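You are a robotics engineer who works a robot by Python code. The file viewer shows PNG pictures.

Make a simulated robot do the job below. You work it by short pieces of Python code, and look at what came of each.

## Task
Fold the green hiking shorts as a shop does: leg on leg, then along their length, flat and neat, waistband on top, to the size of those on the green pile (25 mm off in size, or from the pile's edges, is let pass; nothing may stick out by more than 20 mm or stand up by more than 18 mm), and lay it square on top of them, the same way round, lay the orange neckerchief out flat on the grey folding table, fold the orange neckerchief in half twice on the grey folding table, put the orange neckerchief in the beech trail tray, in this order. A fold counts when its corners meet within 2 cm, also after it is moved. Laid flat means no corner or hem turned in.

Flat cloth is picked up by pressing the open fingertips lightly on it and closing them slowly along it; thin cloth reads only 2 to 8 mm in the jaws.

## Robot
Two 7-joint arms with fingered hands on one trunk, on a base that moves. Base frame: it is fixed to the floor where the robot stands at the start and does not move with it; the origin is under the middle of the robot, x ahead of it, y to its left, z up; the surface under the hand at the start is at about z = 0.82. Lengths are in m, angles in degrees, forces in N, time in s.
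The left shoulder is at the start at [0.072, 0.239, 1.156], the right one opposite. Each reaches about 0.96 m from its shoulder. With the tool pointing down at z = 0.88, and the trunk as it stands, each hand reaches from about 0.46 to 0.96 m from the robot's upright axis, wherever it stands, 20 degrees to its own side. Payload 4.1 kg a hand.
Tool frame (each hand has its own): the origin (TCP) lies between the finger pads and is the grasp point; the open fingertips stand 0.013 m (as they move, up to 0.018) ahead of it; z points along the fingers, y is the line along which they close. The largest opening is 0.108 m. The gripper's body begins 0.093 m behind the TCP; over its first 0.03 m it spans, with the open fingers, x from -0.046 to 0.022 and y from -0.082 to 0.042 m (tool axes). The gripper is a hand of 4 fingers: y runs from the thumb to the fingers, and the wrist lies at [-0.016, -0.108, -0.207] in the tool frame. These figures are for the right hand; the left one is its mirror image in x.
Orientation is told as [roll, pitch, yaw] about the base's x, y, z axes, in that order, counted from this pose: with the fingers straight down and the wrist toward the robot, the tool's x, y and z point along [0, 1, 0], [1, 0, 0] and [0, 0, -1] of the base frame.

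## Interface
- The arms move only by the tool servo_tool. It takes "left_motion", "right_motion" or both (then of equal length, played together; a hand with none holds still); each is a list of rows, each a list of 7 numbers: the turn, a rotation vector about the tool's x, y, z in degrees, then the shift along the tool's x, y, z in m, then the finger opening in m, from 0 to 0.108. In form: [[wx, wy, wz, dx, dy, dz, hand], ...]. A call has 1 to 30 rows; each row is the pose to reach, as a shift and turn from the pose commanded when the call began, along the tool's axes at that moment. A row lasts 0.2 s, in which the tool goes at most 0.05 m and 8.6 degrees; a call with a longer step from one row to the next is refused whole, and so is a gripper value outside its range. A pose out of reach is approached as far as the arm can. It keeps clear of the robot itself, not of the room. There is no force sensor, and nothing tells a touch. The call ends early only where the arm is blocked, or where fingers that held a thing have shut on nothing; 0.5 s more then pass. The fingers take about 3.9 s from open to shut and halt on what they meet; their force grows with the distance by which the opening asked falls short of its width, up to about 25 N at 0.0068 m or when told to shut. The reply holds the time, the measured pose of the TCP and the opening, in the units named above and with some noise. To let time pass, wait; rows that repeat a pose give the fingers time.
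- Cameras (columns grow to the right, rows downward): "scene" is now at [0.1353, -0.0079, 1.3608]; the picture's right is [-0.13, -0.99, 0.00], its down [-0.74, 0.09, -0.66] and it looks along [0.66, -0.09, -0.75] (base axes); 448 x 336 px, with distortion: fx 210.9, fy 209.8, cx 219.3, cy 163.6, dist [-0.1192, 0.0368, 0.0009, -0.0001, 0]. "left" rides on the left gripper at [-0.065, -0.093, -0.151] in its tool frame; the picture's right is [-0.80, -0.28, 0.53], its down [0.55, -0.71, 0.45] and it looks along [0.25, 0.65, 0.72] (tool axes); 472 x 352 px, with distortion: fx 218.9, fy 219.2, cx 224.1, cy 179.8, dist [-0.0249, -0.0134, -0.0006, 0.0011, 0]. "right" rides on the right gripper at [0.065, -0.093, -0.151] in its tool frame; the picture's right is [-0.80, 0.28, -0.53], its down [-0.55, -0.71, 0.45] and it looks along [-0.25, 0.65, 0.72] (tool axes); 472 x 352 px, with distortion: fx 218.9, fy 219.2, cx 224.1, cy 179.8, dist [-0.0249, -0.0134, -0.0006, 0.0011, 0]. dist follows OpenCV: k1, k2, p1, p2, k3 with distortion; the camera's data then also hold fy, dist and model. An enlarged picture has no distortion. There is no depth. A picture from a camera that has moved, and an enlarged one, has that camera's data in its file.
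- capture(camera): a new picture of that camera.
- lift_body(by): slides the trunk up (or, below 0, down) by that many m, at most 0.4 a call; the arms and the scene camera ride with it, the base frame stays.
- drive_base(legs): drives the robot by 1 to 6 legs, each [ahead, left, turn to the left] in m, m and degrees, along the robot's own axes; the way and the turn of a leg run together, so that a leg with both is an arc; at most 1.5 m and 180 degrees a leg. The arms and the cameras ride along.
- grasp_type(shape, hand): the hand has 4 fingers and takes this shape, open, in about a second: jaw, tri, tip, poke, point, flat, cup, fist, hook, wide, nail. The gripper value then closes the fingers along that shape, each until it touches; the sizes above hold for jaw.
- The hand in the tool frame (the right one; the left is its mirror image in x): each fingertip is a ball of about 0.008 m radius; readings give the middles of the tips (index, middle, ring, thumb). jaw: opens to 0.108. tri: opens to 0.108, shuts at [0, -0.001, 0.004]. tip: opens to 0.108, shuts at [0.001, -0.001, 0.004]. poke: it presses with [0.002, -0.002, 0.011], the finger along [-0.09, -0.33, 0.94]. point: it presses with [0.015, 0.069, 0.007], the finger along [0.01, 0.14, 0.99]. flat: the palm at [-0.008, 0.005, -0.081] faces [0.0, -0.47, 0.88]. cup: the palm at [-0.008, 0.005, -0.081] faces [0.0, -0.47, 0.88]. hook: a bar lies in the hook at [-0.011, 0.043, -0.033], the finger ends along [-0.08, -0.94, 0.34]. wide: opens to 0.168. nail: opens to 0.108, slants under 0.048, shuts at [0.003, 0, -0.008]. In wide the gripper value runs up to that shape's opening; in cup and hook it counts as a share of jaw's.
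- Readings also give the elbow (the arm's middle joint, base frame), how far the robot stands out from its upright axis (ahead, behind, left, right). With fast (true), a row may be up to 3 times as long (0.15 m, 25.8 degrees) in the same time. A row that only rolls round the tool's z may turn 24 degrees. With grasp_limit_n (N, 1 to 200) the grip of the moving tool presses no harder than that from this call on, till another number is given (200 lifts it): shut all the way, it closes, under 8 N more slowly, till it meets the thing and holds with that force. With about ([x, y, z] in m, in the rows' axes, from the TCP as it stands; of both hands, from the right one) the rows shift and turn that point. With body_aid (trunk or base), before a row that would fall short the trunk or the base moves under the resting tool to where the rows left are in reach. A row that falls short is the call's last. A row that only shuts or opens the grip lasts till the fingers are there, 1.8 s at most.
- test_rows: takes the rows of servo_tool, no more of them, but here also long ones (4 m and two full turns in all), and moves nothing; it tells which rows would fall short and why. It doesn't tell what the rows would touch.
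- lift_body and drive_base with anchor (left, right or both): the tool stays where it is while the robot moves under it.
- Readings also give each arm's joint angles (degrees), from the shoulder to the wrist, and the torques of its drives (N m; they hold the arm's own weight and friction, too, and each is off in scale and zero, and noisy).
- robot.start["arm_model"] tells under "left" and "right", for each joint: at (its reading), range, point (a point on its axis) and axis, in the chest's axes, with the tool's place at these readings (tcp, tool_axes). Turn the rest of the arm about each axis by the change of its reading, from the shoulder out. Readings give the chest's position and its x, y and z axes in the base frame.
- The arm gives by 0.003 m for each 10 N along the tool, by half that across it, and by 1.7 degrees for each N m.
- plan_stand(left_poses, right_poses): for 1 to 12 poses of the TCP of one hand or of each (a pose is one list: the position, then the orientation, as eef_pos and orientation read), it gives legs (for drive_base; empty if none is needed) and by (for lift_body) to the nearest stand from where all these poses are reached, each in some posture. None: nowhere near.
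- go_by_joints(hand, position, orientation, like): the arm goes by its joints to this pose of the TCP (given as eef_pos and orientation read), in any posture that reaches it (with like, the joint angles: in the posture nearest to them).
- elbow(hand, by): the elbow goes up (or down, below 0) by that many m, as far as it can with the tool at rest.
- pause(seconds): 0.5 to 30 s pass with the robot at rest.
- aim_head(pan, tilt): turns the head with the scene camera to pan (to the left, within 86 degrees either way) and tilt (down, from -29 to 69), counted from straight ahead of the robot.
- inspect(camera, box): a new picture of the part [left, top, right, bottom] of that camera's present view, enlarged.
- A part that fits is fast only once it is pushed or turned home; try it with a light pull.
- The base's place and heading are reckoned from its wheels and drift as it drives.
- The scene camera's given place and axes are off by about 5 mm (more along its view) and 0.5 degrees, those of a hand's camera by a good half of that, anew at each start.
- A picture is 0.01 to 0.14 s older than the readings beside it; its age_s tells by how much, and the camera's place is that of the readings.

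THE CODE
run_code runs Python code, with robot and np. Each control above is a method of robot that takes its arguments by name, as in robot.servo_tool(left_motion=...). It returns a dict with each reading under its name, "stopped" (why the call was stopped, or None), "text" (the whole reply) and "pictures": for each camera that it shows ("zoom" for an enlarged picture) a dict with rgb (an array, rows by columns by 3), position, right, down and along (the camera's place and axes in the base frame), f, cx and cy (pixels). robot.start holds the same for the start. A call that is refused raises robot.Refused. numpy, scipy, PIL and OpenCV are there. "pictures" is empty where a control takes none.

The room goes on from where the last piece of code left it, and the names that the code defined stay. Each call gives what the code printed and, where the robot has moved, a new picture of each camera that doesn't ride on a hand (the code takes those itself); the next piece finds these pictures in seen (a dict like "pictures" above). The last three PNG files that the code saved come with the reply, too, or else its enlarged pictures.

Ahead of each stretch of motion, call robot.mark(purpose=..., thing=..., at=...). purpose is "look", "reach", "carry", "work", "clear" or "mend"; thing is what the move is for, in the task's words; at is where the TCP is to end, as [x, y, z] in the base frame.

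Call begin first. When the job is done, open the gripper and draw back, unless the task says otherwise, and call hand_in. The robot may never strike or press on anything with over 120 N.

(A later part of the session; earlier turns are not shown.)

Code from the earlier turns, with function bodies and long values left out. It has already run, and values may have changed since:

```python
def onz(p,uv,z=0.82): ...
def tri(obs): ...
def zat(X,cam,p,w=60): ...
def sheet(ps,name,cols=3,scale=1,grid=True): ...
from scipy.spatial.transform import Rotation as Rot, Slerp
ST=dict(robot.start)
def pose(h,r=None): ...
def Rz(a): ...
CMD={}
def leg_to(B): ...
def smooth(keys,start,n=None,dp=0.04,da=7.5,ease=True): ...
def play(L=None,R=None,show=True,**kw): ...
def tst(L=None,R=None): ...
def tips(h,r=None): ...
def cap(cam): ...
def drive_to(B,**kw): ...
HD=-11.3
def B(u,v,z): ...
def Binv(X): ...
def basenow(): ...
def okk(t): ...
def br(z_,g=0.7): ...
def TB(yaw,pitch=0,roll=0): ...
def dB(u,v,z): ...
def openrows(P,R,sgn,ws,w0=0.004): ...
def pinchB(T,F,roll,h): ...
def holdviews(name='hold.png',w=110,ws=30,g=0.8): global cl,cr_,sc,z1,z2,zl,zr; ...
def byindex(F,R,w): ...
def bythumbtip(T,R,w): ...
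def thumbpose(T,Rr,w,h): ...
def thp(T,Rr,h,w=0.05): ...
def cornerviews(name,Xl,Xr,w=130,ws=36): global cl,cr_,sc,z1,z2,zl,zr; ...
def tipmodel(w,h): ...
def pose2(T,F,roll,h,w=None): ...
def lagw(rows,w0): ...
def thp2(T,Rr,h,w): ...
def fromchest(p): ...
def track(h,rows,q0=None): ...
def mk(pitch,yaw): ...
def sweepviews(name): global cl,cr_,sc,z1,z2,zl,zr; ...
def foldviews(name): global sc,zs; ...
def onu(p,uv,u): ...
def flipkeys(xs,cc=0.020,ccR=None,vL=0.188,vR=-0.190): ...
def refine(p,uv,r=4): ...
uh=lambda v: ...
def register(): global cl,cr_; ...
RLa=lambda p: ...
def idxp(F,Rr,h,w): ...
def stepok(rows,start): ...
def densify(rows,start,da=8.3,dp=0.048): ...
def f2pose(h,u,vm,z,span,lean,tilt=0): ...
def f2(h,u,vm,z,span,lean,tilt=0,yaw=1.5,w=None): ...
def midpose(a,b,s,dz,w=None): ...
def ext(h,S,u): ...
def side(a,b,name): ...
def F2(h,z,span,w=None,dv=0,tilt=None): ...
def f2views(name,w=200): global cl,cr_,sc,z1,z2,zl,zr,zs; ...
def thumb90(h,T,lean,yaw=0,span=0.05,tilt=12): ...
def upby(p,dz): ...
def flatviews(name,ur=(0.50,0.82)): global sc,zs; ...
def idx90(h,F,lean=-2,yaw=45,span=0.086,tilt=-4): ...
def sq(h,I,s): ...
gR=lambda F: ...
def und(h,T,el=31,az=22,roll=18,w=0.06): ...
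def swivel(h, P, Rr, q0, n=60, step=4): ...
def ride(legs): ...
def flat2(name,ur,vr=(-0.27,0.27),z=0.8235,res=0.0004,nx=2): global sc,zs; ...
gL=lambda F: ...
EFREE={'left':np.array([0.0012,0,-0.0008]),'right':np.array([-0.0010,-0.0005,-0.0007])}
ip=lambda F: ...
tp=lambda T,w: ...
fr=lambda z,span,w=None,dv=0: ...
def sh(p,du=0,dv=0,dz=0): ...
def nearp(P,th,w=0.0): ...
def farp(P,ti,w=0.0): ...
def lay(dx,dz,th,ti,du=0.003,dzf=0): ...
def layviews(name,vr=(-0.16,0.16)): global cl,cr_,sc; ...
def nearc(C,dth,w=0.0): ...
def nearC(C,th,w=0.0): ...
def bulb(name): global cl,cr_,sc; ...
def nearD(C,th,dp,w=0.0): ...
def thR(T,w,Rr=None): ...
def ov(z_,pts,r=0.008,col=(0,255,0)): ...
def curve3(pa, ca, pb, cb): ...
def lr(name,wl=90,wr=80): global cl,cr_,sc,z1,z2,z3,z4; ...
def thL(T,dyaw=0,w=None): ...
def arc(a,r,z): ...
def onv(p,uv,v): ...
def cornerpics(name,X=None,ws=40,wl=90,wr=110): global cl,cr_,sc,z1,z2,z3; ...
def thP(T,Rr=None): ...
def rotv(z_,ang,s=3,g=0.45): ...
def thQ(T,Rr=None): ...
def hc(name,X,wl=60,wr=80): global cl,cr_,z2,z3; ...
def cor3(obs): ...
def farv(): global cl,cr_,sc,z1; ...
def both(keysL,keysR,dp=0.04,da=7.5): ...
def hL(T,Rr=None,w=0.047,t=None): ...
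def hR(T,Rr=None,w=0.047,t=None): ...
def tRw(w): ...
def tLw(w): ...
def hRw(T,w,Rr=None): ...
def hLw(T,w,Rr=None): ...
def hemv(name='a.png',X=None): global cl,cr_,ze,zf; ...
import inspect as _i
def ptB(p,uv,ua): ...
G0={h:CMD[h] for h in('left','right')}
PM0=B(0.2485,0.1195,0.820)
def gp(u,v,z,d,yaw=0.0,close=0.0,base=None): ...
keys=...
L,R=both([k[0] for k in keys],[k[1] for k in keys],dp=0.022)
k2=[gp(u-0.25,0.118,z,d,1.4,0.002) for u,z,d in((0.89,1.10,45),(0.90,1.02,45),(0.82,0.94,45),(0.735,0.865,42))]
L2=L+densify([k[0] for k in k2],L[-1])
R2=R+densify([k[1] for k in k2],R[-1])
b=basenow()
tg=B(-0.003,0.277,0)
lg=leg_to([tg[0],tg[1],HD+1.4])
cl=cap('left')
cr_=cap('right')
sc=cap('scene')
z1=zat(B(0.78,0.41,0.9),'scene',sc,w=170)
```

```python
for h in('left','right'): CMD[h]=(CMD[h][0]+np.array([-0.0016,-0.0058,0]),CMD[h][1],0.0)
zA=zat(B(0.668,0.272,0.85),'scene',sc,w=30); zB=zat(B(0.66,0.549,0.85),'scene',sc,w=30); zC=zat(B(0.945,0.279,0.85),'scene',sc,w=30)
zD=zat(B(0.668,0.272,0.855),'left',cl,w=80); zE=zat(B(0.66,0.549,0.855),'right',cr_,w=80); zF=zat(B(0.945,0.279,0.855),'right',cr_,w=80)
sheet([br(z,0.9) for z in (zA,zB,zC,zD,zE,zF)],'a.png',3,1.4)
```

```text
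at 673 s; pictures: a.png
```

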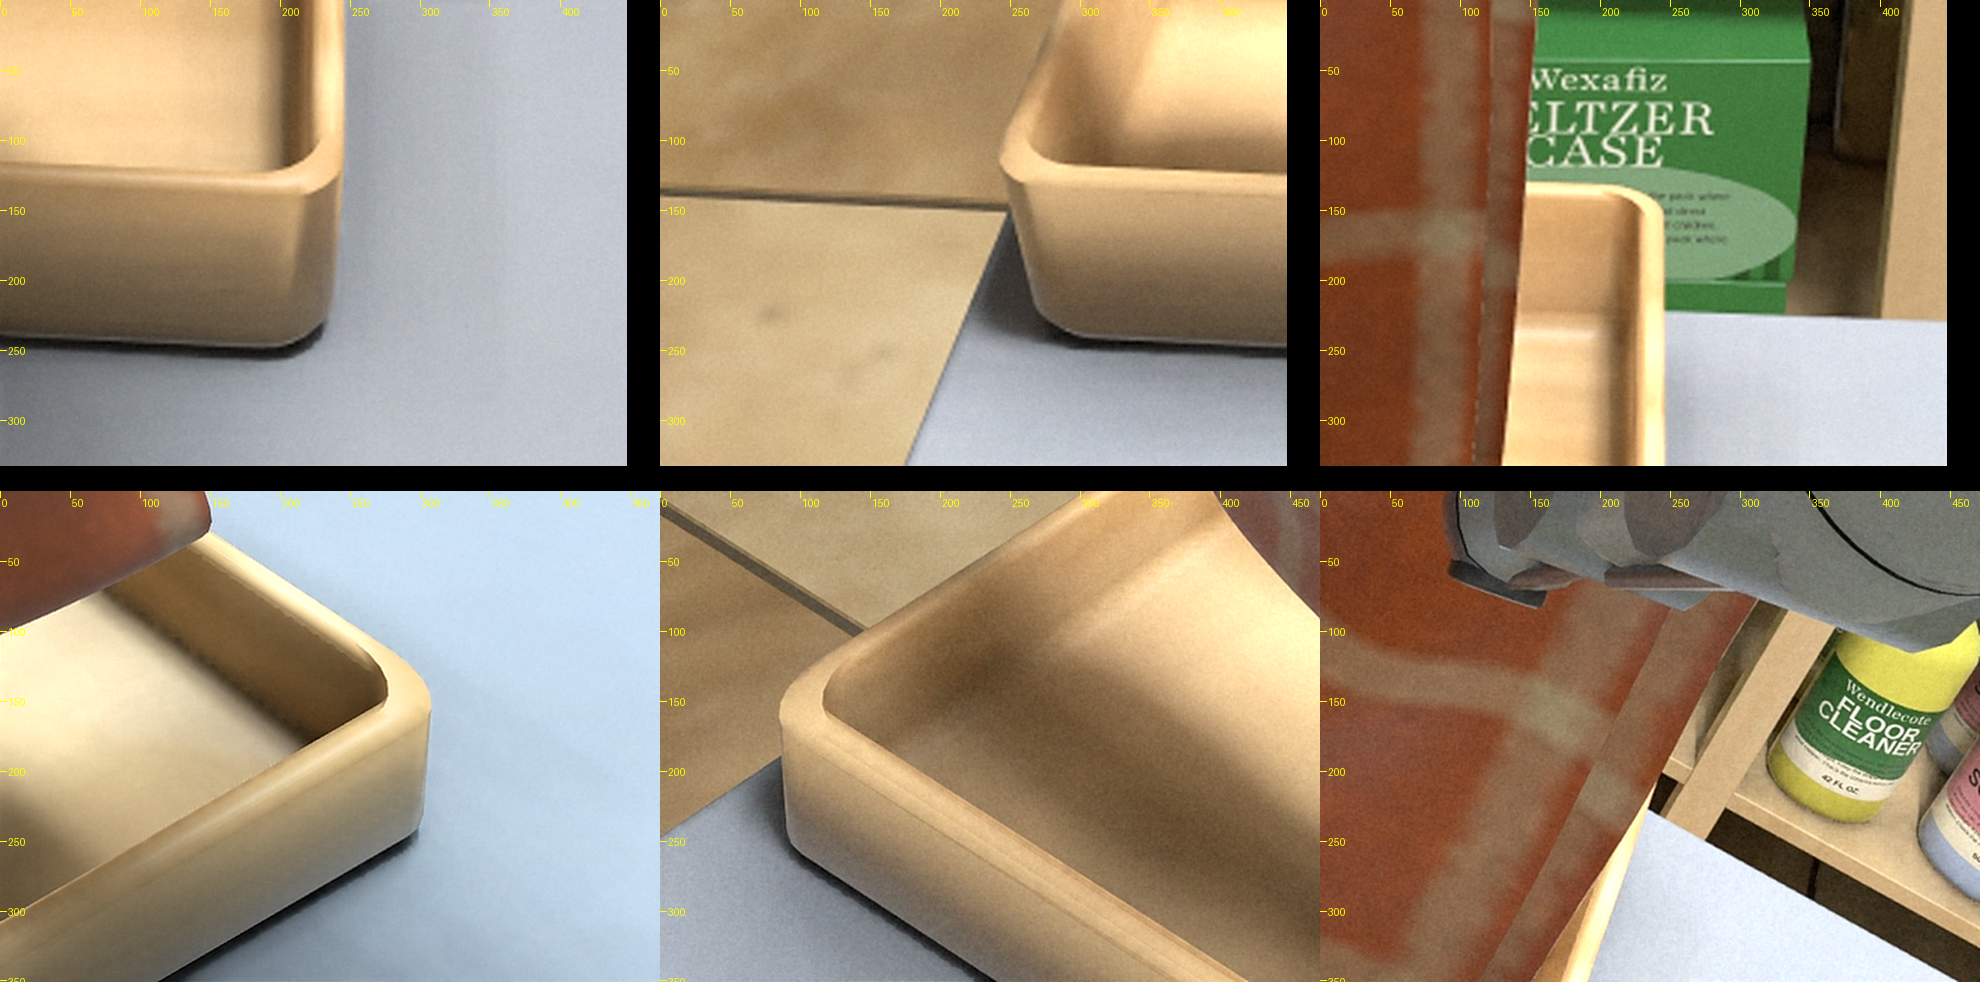

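```python
for k,a in (('NR',[(zA,(221.4,116.4)),(zD,(276.4,143.6))]),('NL',[(zB,(266.4,108.6)),(zE,(117.9,145.7))])):
    X,res=tri([(p,np.array(q,float)) for p,q in a]); print(k,Binv(X).round(4),res)
for z in (0.86,0.865):
    print(z,[Binv(onz(p,np.array(q),z)).round(4)[:2] for p,q in ((zA,(221.4,116.4)),(zD,(276.4,143.6)),(zB,(266.4,108.6)),(zE,(117.9,145.7)),(zC,(223.6,142.9)))])
for z in (0.824,0.828):
    print('floor',z,Binv(onz(zC,np.array((250,325))/1.4,z)).round(4),Binv(onz(zD,np.array((200,181))/1.4,z)).round(4),Binv(onz(zA,np.array((270,80))/1.4,z)).round(4))
print('outer bottom',Binv(onz(zD,np.array((300,413))/1.4,0.82)).round(4),Binv(onz(zA,np.array((150,352))/1.4,0.82)).round(4),Binv(onz(zE,np.array((240,425))/1.4,0.82)).round(4))
pm=(tips('left')[[0,3]].mean(0)+tips('right')[[0,3]].mean(0))/2; print(Binv(pm).round(4),Binv(tips('left')[[0,3]].mean(0)).round(4),Binv(tips('right')[[0,3]].mean(0)).round(4))
g=gp(0.69,0.41,1.1,45,1.6,0.002); print([(Binv(a[0])-Binv(CMD[h][0])).round(4) for a,h in zip(g,('left','right'))],[Rot.from_matrix(a[1]@CMD[h][1].T).as_rotvec(degrees=True).round(2) for a,h in zip(g,('left','right'))])
```

```text
NR [0.6751 0.277  0.8629] [array([-3.9,  4.7]), array([-0.7, -6. ])]
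NL [0.6687 0.5418 0.8646] [array([1.2, 0.9]), array([-0.5, -1.3])]
0.86 [array([0.6798, 0.276 ]), array([0.675 , 0.2768]), array([0.6736, 0.5445]), array([0.6703, 0.5443]), array([0.947 , 0.2827])]
0.865 [array([0.6747, 0.2761]), array([0.6729, 0.2798]), array([0.6686, 0.542 ]), array([0.6683, 0.5411]), array([0.9393, 0.2827])]
floor 0.824 [0.9461 0.2961 0.824 ] [0.7091 0.2804 0.824 ] [0.7396 0.284  0.824 ]
floor 0.828 [0.9404 0.2961 0.828 ] [0.7073 0.2825 0.828 ] [0.7353 0.284  0.828 ]
outer bottom [0.6674 0.3071 0.82  ] [0.6676 0.3038 0.82  ] [0.6638 0.5159 0.82  ]
[0.6918 0.4095 1.1002] [0.6885 0.4905 1.101 ] [0.6951 0.3286 1.0995]
[array([-0.0006,  0.0014,  0.    ]), array([-0.0005,  0.0014,  0.    ])] [array([-0.,  0.,  0.]), array([-0.,  0.,  0.])]
at 673 s; pictures: none, as the robot has not moved
```

```python
keys=[gp(0.80,0.414,1.095,45,3,0.002),gp(0.875,0.417,1.072,45,4.5,0.002),gp(0.890,0.418,1.045,45,5,0.002)]
L,R=both([k[0] for k in keys],[k[1] for k in keys],dp=0.02)
t=tst(L,R); print(t,len(L))
if okk(t):
    play(L,R)
    cl=cap('left'); cr_=cap('right'); sc=cap('scene')
    z1=zat(B(0.85,0.41,0.92),'scene',sc,w=130)
    sheet([br(z1,0.7),br(cl,0.7),br(cr_,0.7)],'a.png',2,1.9)
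```

```text
every row is in reach 13
t 676.0 stopped None base [0.1104, 0.5718, -10.1] chest [0.1154, 0.5698, 1.1616]
  left [1.0228, 0.6208, 1.0505] [-14.7, -26.1, -13.5] w 0.0 q [86.3, 56.6, -94.8, 80.0, 34.3, -21.0, 90.3]
  right [1.0064, 0.454, 1.0488] [16.0, -25.7, 1.9] w 0.0 q [89.2, 29.9, -88.5, 64.7, 41.4, -26.5, 82.2]
  err left [ 0.0023  0.0008 -0.0005] [ 0.  -0.3 -0. ]
  err right [-0.0002  0.0009 -0.0016] [-0.4  0.3  0.2]
["left joints allow a turn about the tool's z of: [70.0, -110.0]", "right joints allow a turn about the tool's z of: [70.0, -50.0]"]
at 676 s; pictures: scene, a.png
```

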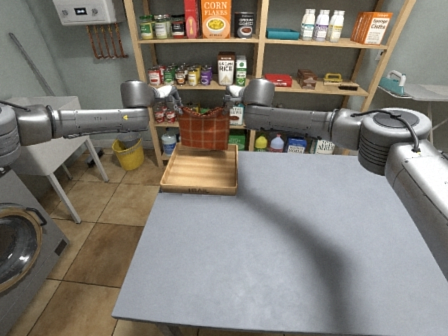

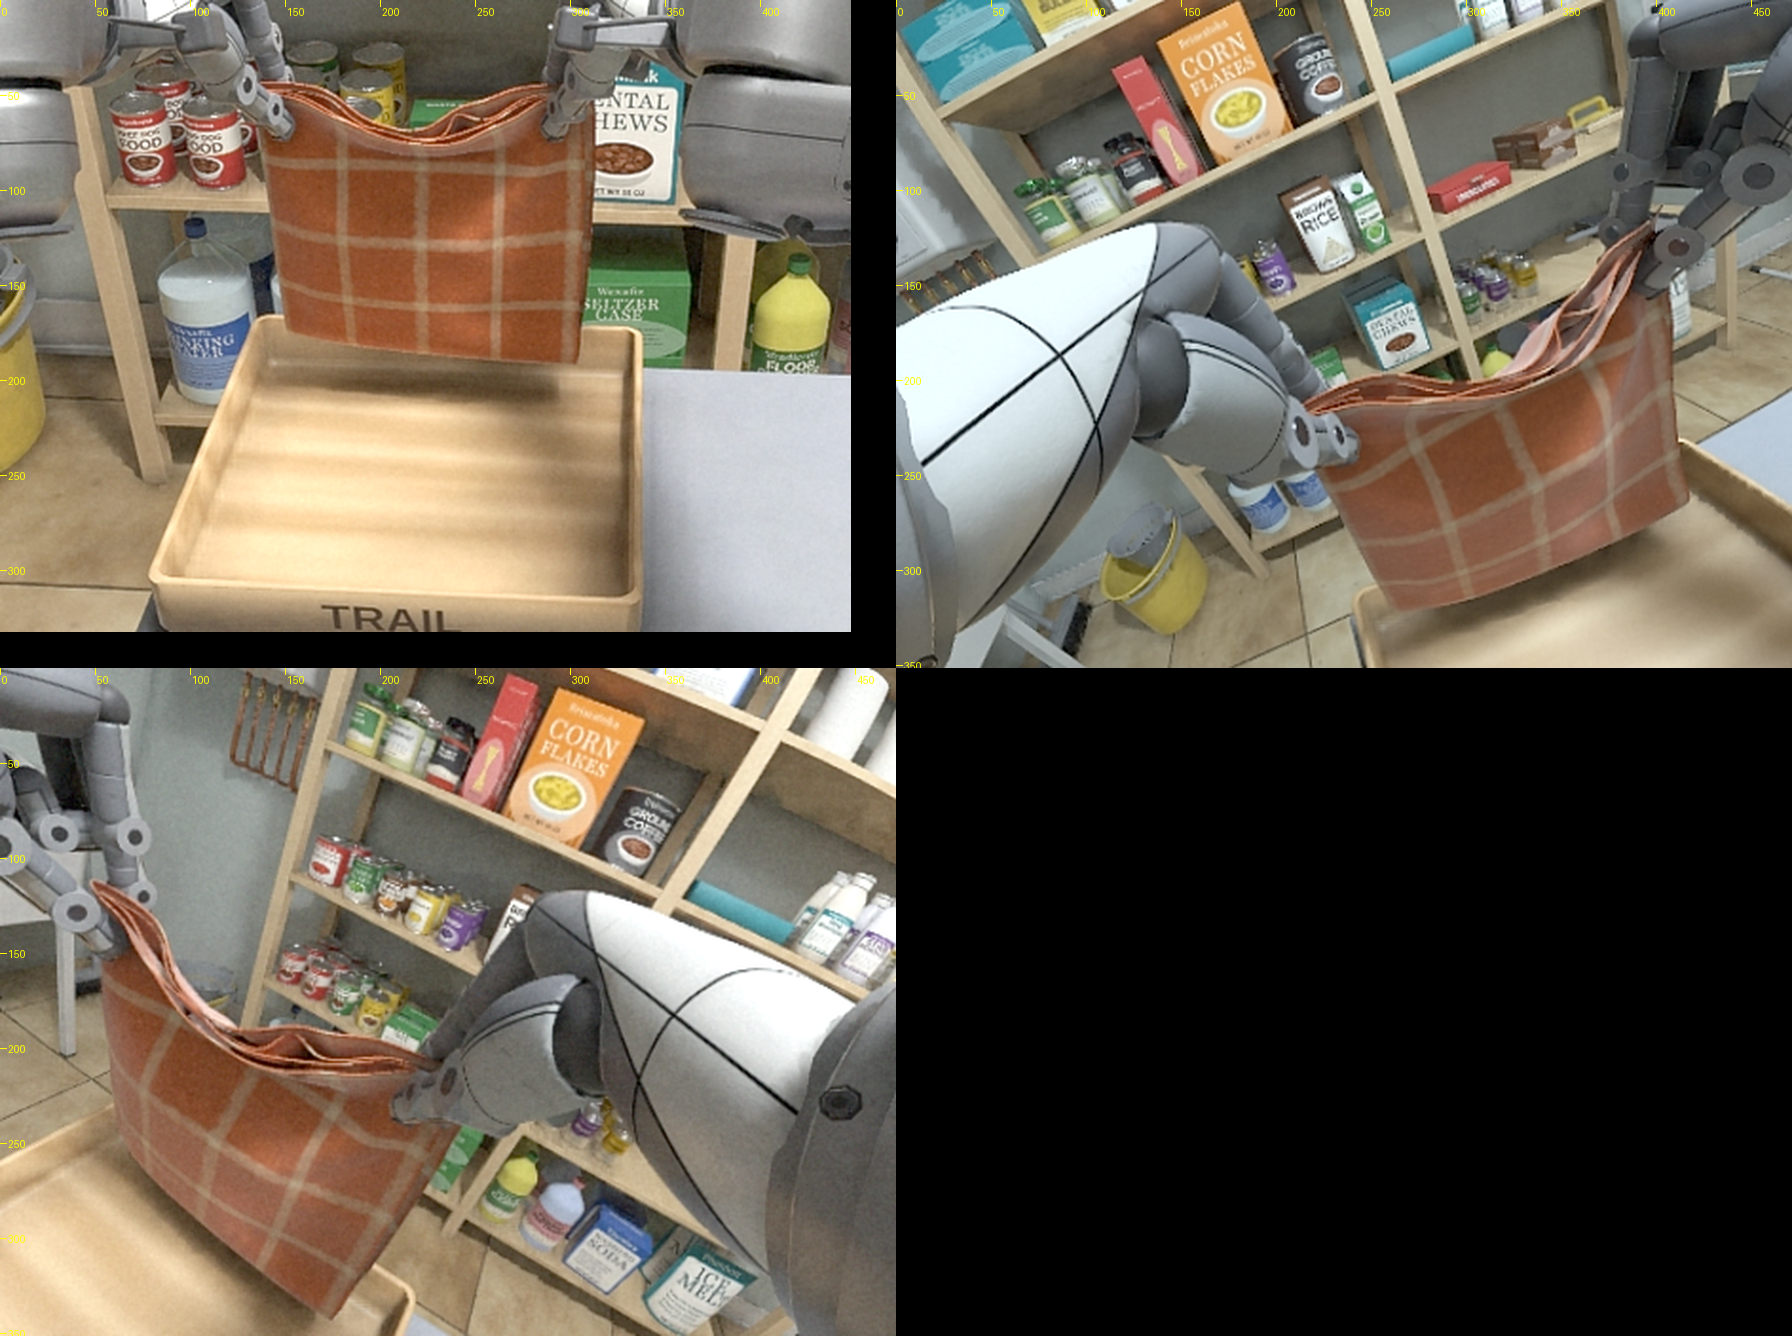

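```python
for a in ([(cl,(417.4,262.6)),(cr_,(175.3,342.6)),(z1,(304.2,191))],[(cl,(264,320.5)),(cr_,(64.2,247.9)),(z1,(151.6,173.7))]):
    X,res=tri([(p,np.array(q,float)) for p,q in a]); print(Binv(X).round(4),res)
keys=[gp(0.896,0.418,1.025,45,5,0.002),gp(0.896,0.418,1.010,45,4.6,0.002),gp(0.881,0.4177,0.996,45,3.5,0.002),gp(0.855,0.417,0.977,44,2.5,0.002),gp(0.823,0.4163,0.948,43,1.6,0.0015)]
L,R=both([k[0] for k in keys],[k[1] for k in keys],dp=0.012)
t=tst(L,R); print(t,len(L))
if okk(t):
    play(L,R)
    cl=cap('left'); cr_=cap('right'); sc=cap('scene')
    z1=zat(B(0.83,0.41,0.88),'scene',sc,w=110)
    sheet([br(z1,0.7),br(cl,0.7),br(cr_,0.7)],'a.png',2,1.9)
```

```text
[0.8943 0.3191 0.8685] [array([-0.3,  1.1]), array([0.8, 0.7]), array([-0.1, -0.9])]
[0.9093 0.5213 0.8696] [array([0.8, 1.1]), array([ 0. , -3.5]), array([1.9, 1.9])]
every row is in reach 13
t 679.5 stopped None base [0.1104, 0.5718, -10.1] chest [0.1151, 0.5697, 1.1608]
  left [0.9612, 0.6319, 0.9532] [-14.3, -27.8, -17.1] w 0.0 q [66.8, 59.4, -81.1, 89.1, 10.5, -23.1, 97.6]
  right [0.9347, 0.4653, 0.9505] [15.8, -27.7, -1.6] w 0.0 q [73.5, 32.4, -80.9, 81.0, 11.4, -40.1, 98.5]
  err left [ 0.0019  0.0008 -0.0007] [ 0.2 -0.  -0.1]
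  err right [-0.0007  0.0003 -0.0029] [-0.2  0.3 -0. ]
["left joints allow a turn about the tool's z of: [100.0, -160.0]", "right joints allow a turn about the tool's z of: [110.0, -90.0]"]
at 680 s; pictures: scene, a.png
```

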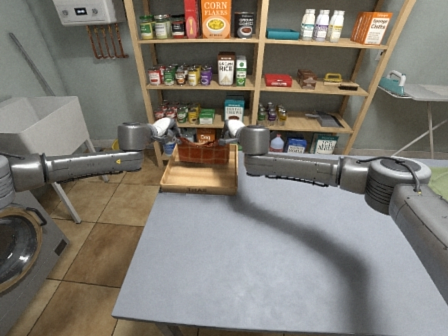

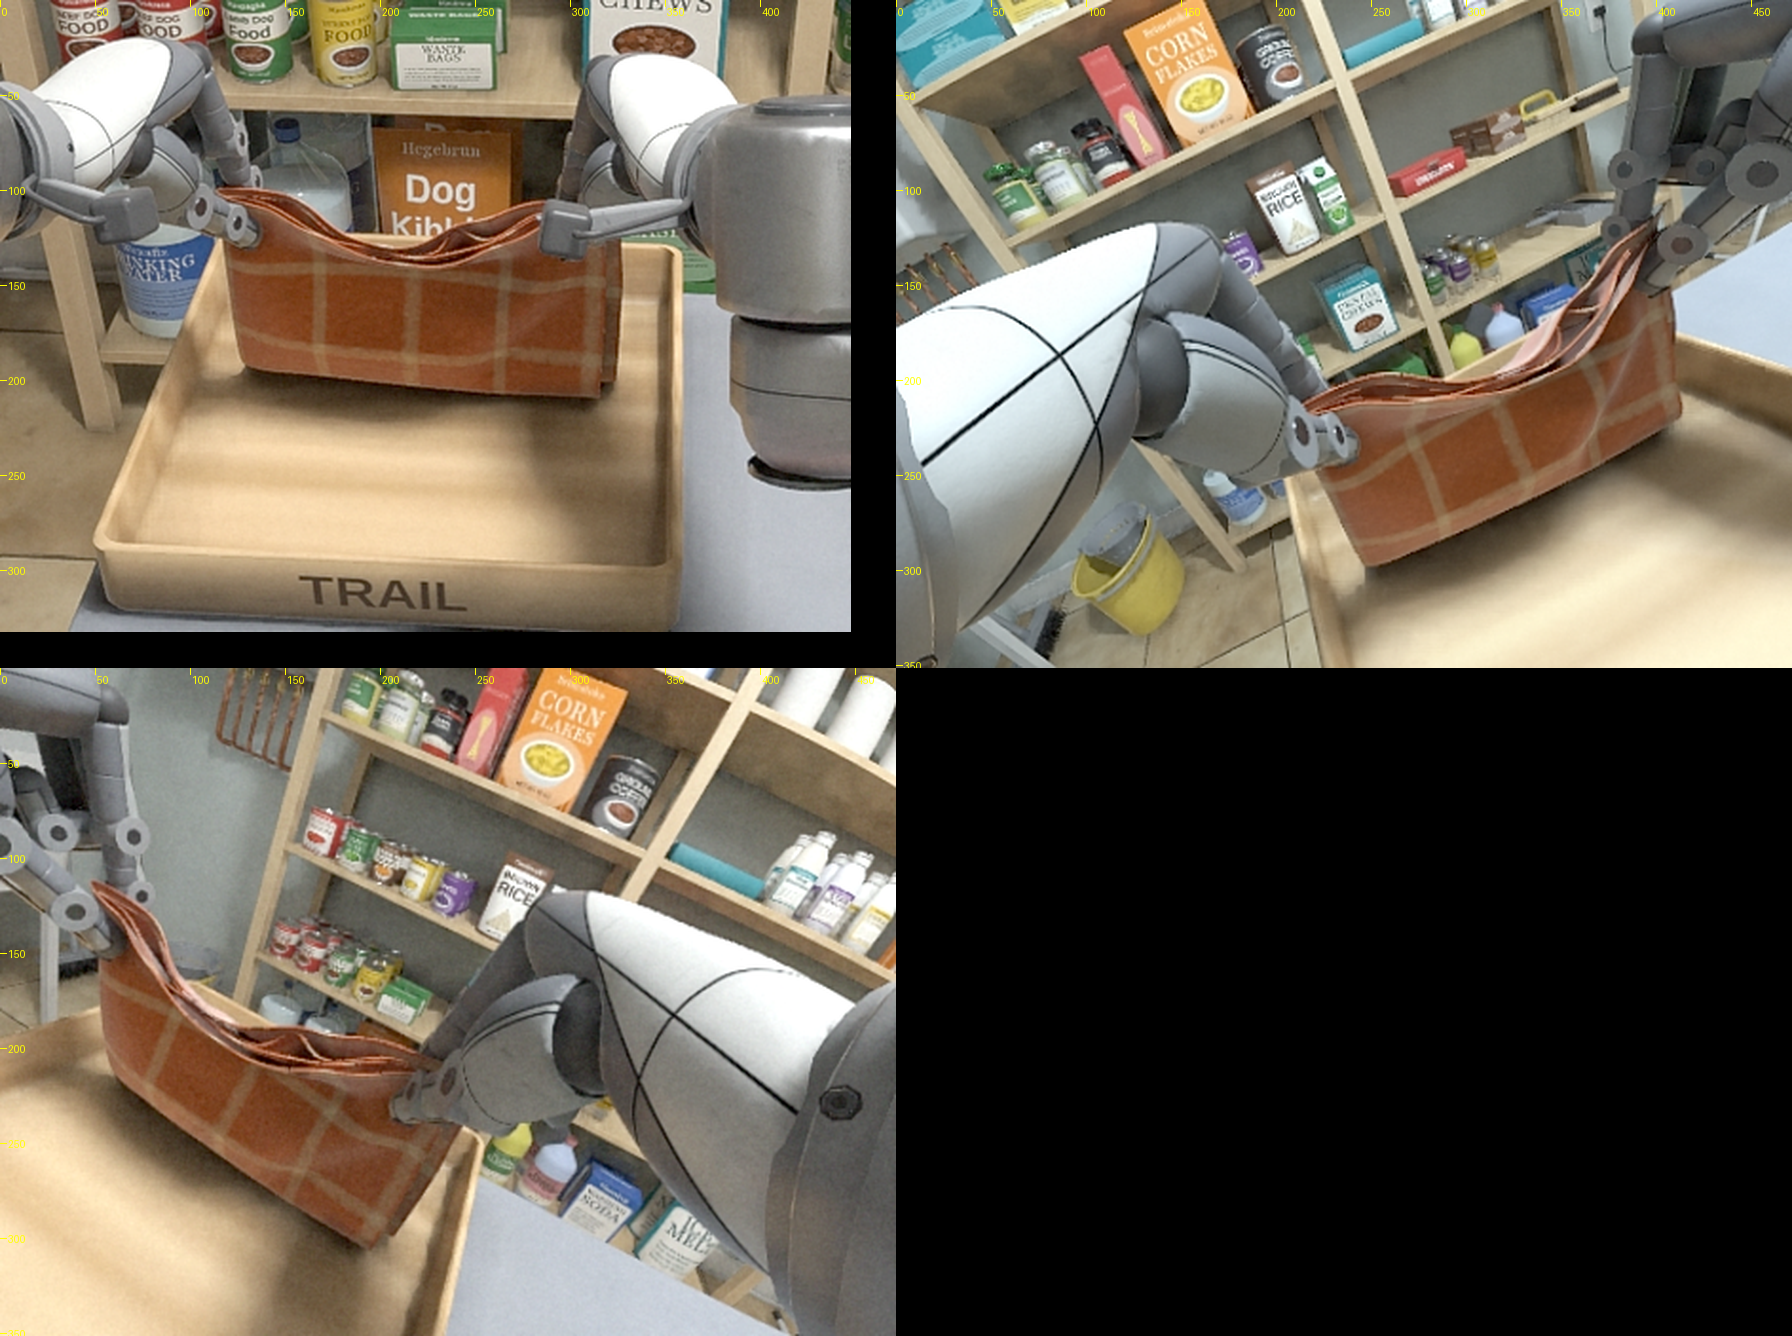

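```python
keys=[gp(0.786,0.4153,0.911,41,1.5,0.001),gp(0.752,0.4145,0.877,38,1.4,0.0005)]
L,R=both([k[0] for k in keys],[k[1] for k in keys],dp=0.013)
t=tst(L,R); print(t,len(L))
print([round(x[1],3) for x in track('right',R)][-1],[round(x[1],3) for x in track('left',L)][-1])
if okk(t):
    play(L,R)
    cl=cap('left'); cr_=cap('right'); sc=cap('scene')
    z1=zat(B(0.80,0.41,0.85),'scene',sc,w=100)
    sheet([br(z1,0.8),br(cl,0.7),br(cr_,0.7)],'a.png',2,1.9)
    flat2('b.png',(0.64,0.98),(0.245,0.585),z=0.832,res=0.00035,nx=1)
```

```text
every row is in reach 9
0.877 0.926
t 683.0 stopped None base [0.1104, 0.5718, -10.1] chest [0.1145, 0.57, 1.1616]
  left [0.891, 0.6443, 0.8817] [-13.7, -32.6, -17.5] w 0.0 q [46.1, 58.7, -67.3, 96.7, -13.6, -27.4, 104.1]
  right [0.8632, 0.4769, 0.8807] [14.9, -32.4, -1.3] w 0.0 q [60.5, 32.6, -79.1, 90.2, -9.8, -47.6, 105.3]
  err left [ 0.0018  0.0005 -0.001 ] [0.1 0.1 0.1]
  err right [-0.0014  0.0001 -0.0017] [-0.3  0.6  0. ]
["left joints allow a turn about the tool's z of: [320.0, -140.0]", "right joints allow a turn about the tool's z of: [150.0, -350.0]"]
at 683 s; pictures: scene, a.png, b.png
```

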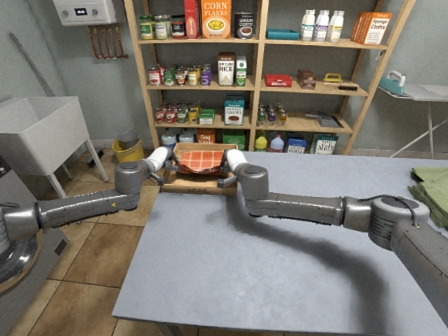

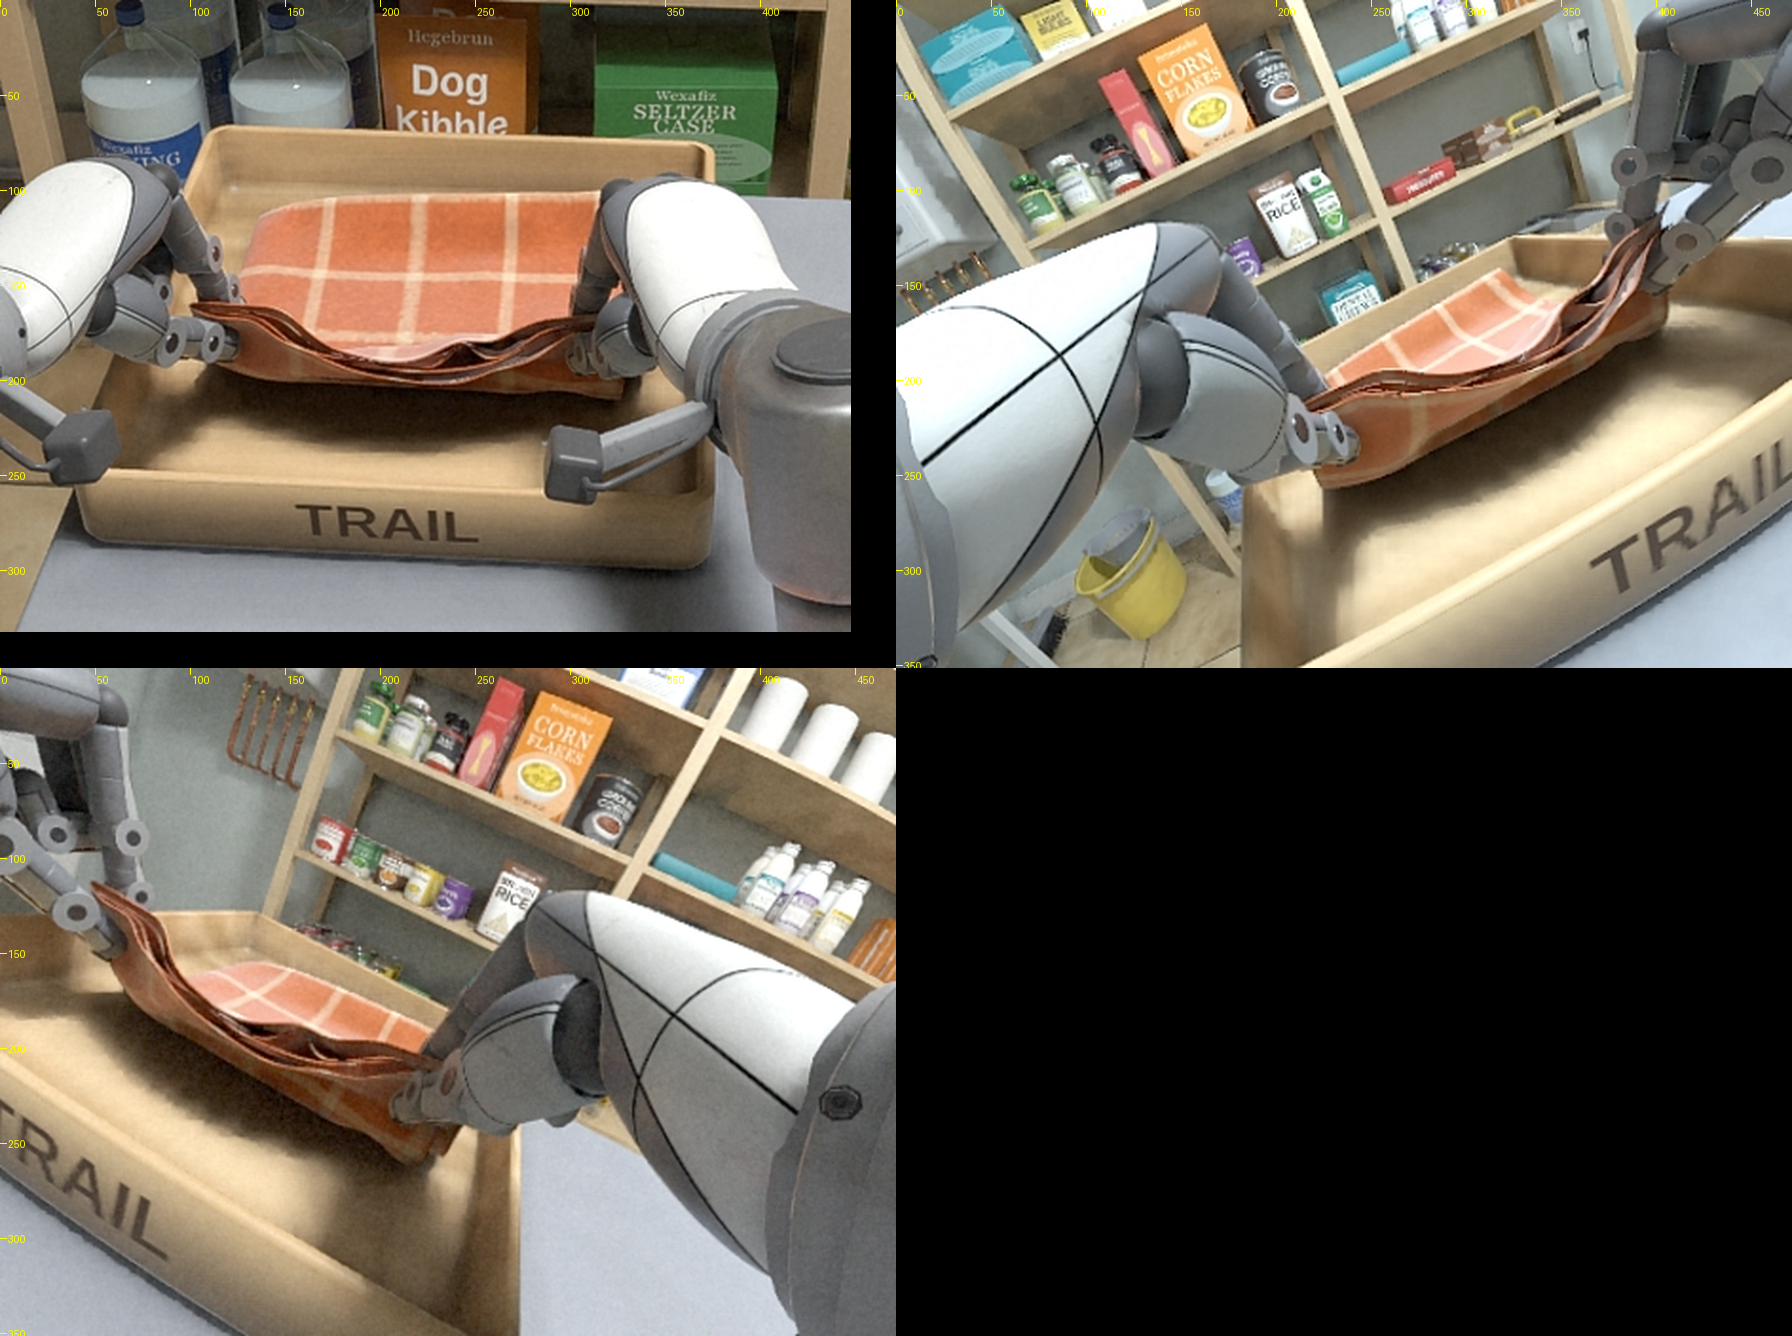

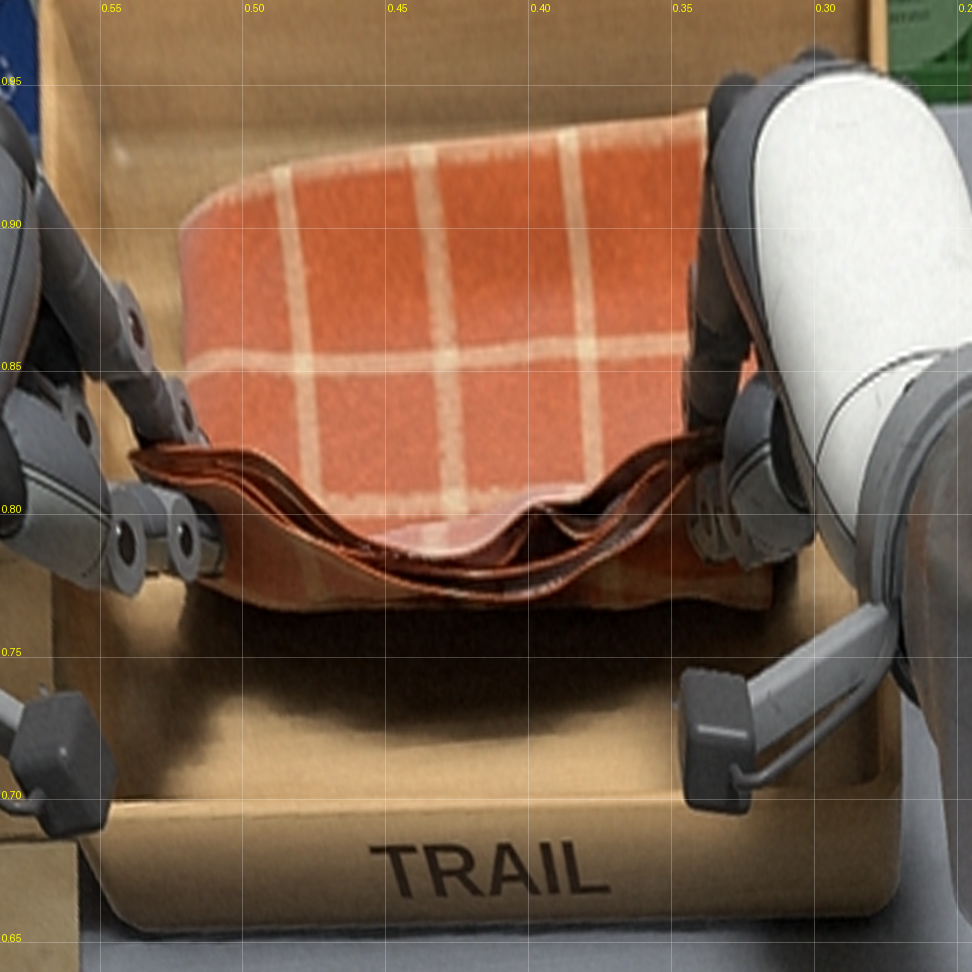

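```python
keys=[gp(0.7365,0.4145,0.8645,38,1.4,0.0)]
L,R=both([k[0] for k in keys],[k[1] for k in keys],dp=0.006)
RLc=L[-1][1]; T0=Binv(L[-1][0]+RLc@tLw(0)+EFREE['left']); print(T0.round(4))
print(tst(L,R),len(L))
play(L,R)
robot.mark(purpose='clear',thing='orange neckerchief',at=[float(x) for x in hL(tuple(T0+np.array([0,0.03,0.04])),RLc)[0]])
L=[hLw(tuple(T0),w,RLc) for w in (0.0055,0.011,0.0165)]
L+=[hLw(tuple(T0+np.array(d)),w,RLc) for d,w in (((-0.001,0.003,0),0.022),((-0.003,0.009,0.001),0.0275),((-0.005,0.016,0.003),0.033),((-0.007,0.023,0.005),0.0385),((-0.009,0.029,0.008),0.044),((-0.010,0.033,0.012),0.047))]
t=tst(L); print(t)
if okk(t):
    play(L)
    cl=cap('left'); cr_=cap('right'); sc=cap('scene')
    z1=zat(B(0.80,0.41,0.85),'scene',sc,w=100)
    sheet([br(z1,0.8),br(cl,0.7),br(cr_,0.7)],'a.png',2,1.9)
    flat2('b.png',(0.64,0.98),(0.245,0.585),z=0.832,res=0.00035,nx=1)
```

```text
[0.7271 0.4978 0.8632]
every row is in reach 4
t 684.4 stopped None base [0.1104, 0.5718, -10.1] chest [0.1143, 0.5701, 1.1616]
  left [0.8755, 0.6482, 0.869] [-13.7, -32.6, -17.5] w 0.0 q [43.0, 58.8, -65.8, 98.4, -16.1, -28.0, 104.4]
  right [0.8484, 0.4795, 0.8691] [14.9, -32.4, -1.4] w 0.0 q [58.5, 32.7, -79.0, 91.9, -11.9, -49.0, 105.6]
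  err left [ 0.0014  0.0011 -0.0012] [0.1 0.1 0.1]
  err right [-0.001  -0.0001 -0.0008] [-0.3  0.6 -0.1]
["left joints allow a turn about the tool's z of: [320.0, -140.0]", "right joints allow a turn about the tool's z of: [150.0, -350.0]"]
every row is in reach
t 686.8 stopped None base [0.1104, 0.5718, -10.1] chest [0.1144, 0.5701, 1.1616]
  left [0.8895, 0.6724, 0.8943] [-13.7, -32.6, -17.5] w 0.0399 q [44.8, 62.3, -65.4, 98.4, -12.2, -25.1, 103.4]
  right [0.8485, 0.4794, 0.8692] [14.9, -32.4, -1.3] w 0.0 q [58.6, 32.7, -79.0, 91.9, -11.9, -49.0, 105.5]
  err left [ 0.0012  0.0008 -0.0012] [0.1 0.1 0.1]
["left joints allow a turn about the tool's z of: [330.0, -140.0]"]
at 687 s; pictures: scene, a.png, b.png
```

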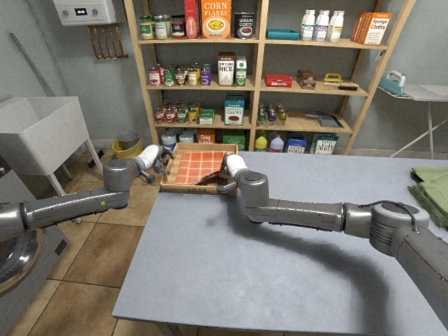

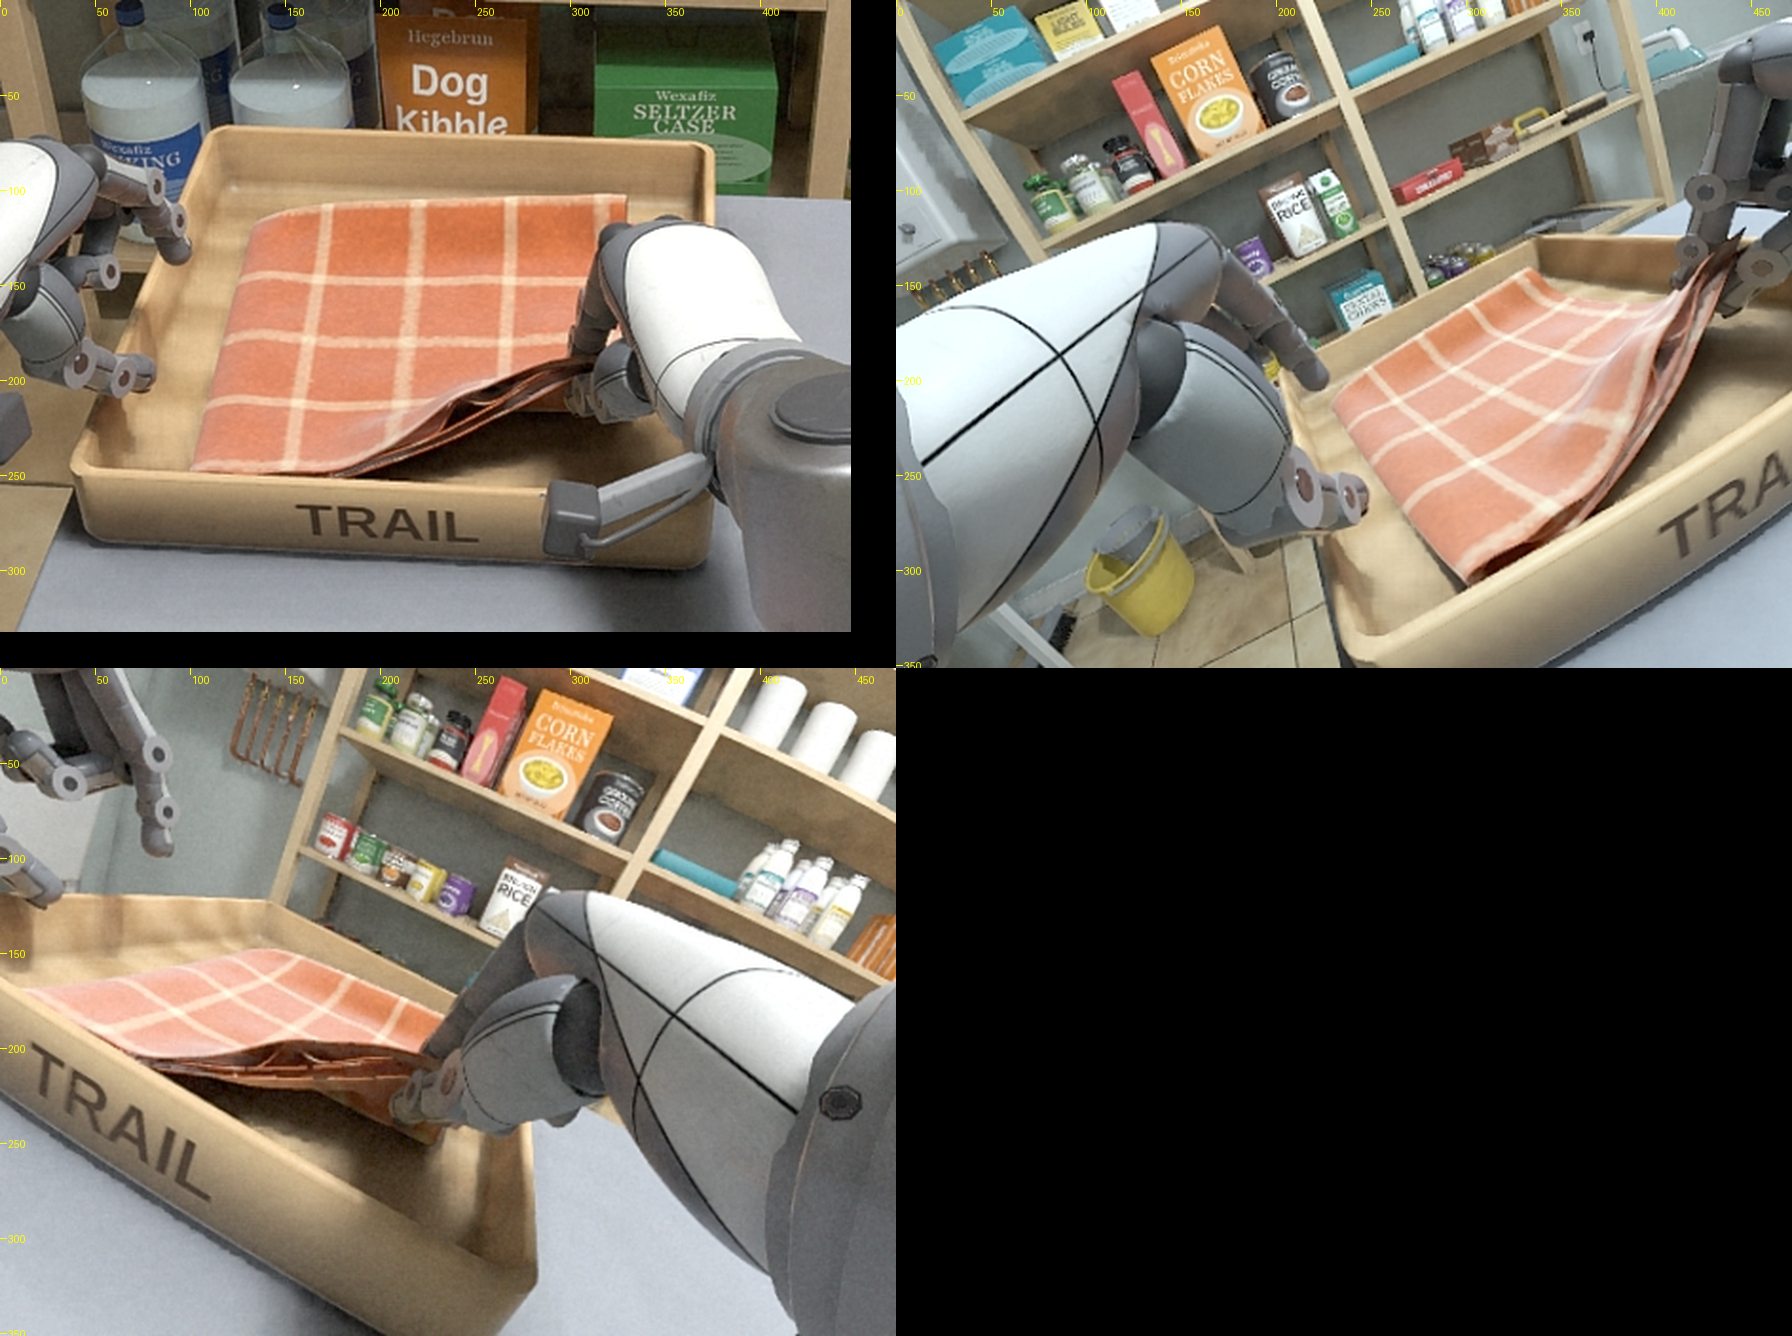

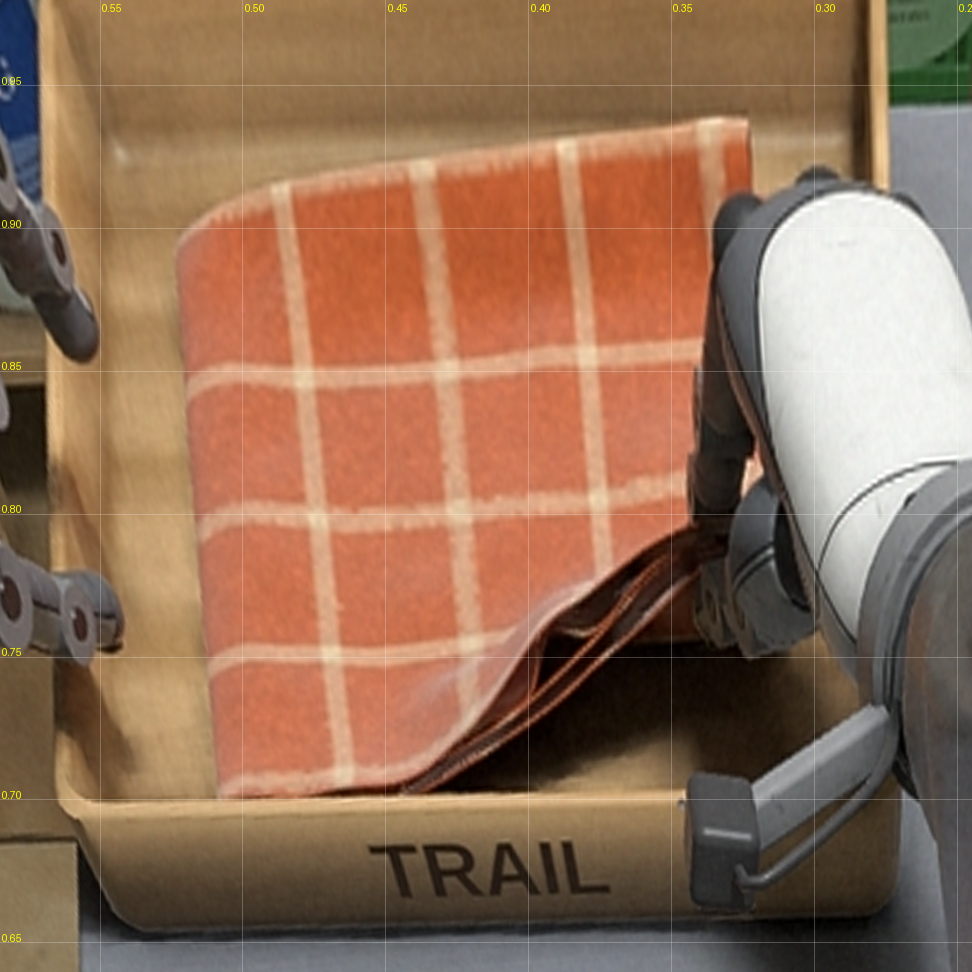

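```python
RPn=TB(-32,28,0); Pn=(0.812,0.412)
L=smooth([hL((0.735,0.515,0.897),Slerp([0,1],Rot.from_matrix([RLc,RPn]))(0.3).as_matrix()),hL((0.795,0.44,0.885),RPn),hL((*Pn,0.855),RPn)],CMD['left'],dp=0.03)
L+=[hL((*Pn,z),RPn) for z in (0.845,0.839,0.835,0.835)]
camR=np.array(cr_['position'])
print([round(float(np.linalg.norm(p[0]+p[1]@np.array([-0.065,-0.093,-0.151])-camR)),3) for p in L])
print([round(x[1],3) for x in track('left',L)],[x[0].round(0) for x in track('left',L)][-1])
t=tst(L); print(t,len(L))
if okk(t):
    robot.mark(purpose='work',thing='orange neckerchief',at=[float(x) for x in L[-1][0]])
    play(L)
    print(Binv(tips('left')[3]).round(4))
    cl=cap('left'); cr_=cap('right'); sc=cap('scene')
    z1=zat(B(0.80,0.41,0.85),'scene',sc,w=100); za=zat(B(*Pn,0.832),'right',cr_,w=90)
    sheet([br(z1,0.8),br(cl,0.7),br(cr_,0.7),br(za,0.7)],'a.png',2,1.9)
```

```text
[0.194, 0.188, 0.175, 0.161, 0.153, 0.143, 0.138, 0.138, 0.139, 0.139, 0.139]
[np.float64(0.957), np.float64(0.967), np.float64(0.97), np.float64(0.97), np.float64(0.967), np.float64(0.953), np.float64(0.938), np.float64(0.928), np.float64(0.922), np.float64(0.918), np.float64(0.918)] [ 64.  43. -84.  71.  -0.  -8.  86.]
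every row is in reach 11
t 689.5 stopped None base [0.1104, 0.5718, -10.1] chest [0.1143, 0.5695, 1.1611]
  left [0.9545, 0.527, 0.8535] [0.1, -27.5, -43.2] w 0.0459 q [65.0, 43.1, -84.7, 70.9, -0.2, -8.1, 87.2]
  right [0.8477, 0.4795, 0.8689] [14.9, -32.4, -1.3] w 0.0 q [58.5, 32.7, -79.0, 92.1, -11.9, -49.2, 105.5]
  err left [0.002  0.001  0.0009] [0.4 0.3 0.1]
["left joints allow a turn about the tool's z of: [60.0, -150.0]"]
[0.8136 0.4124 0.8371]
at 690 s; pictures: scene, a.png
```

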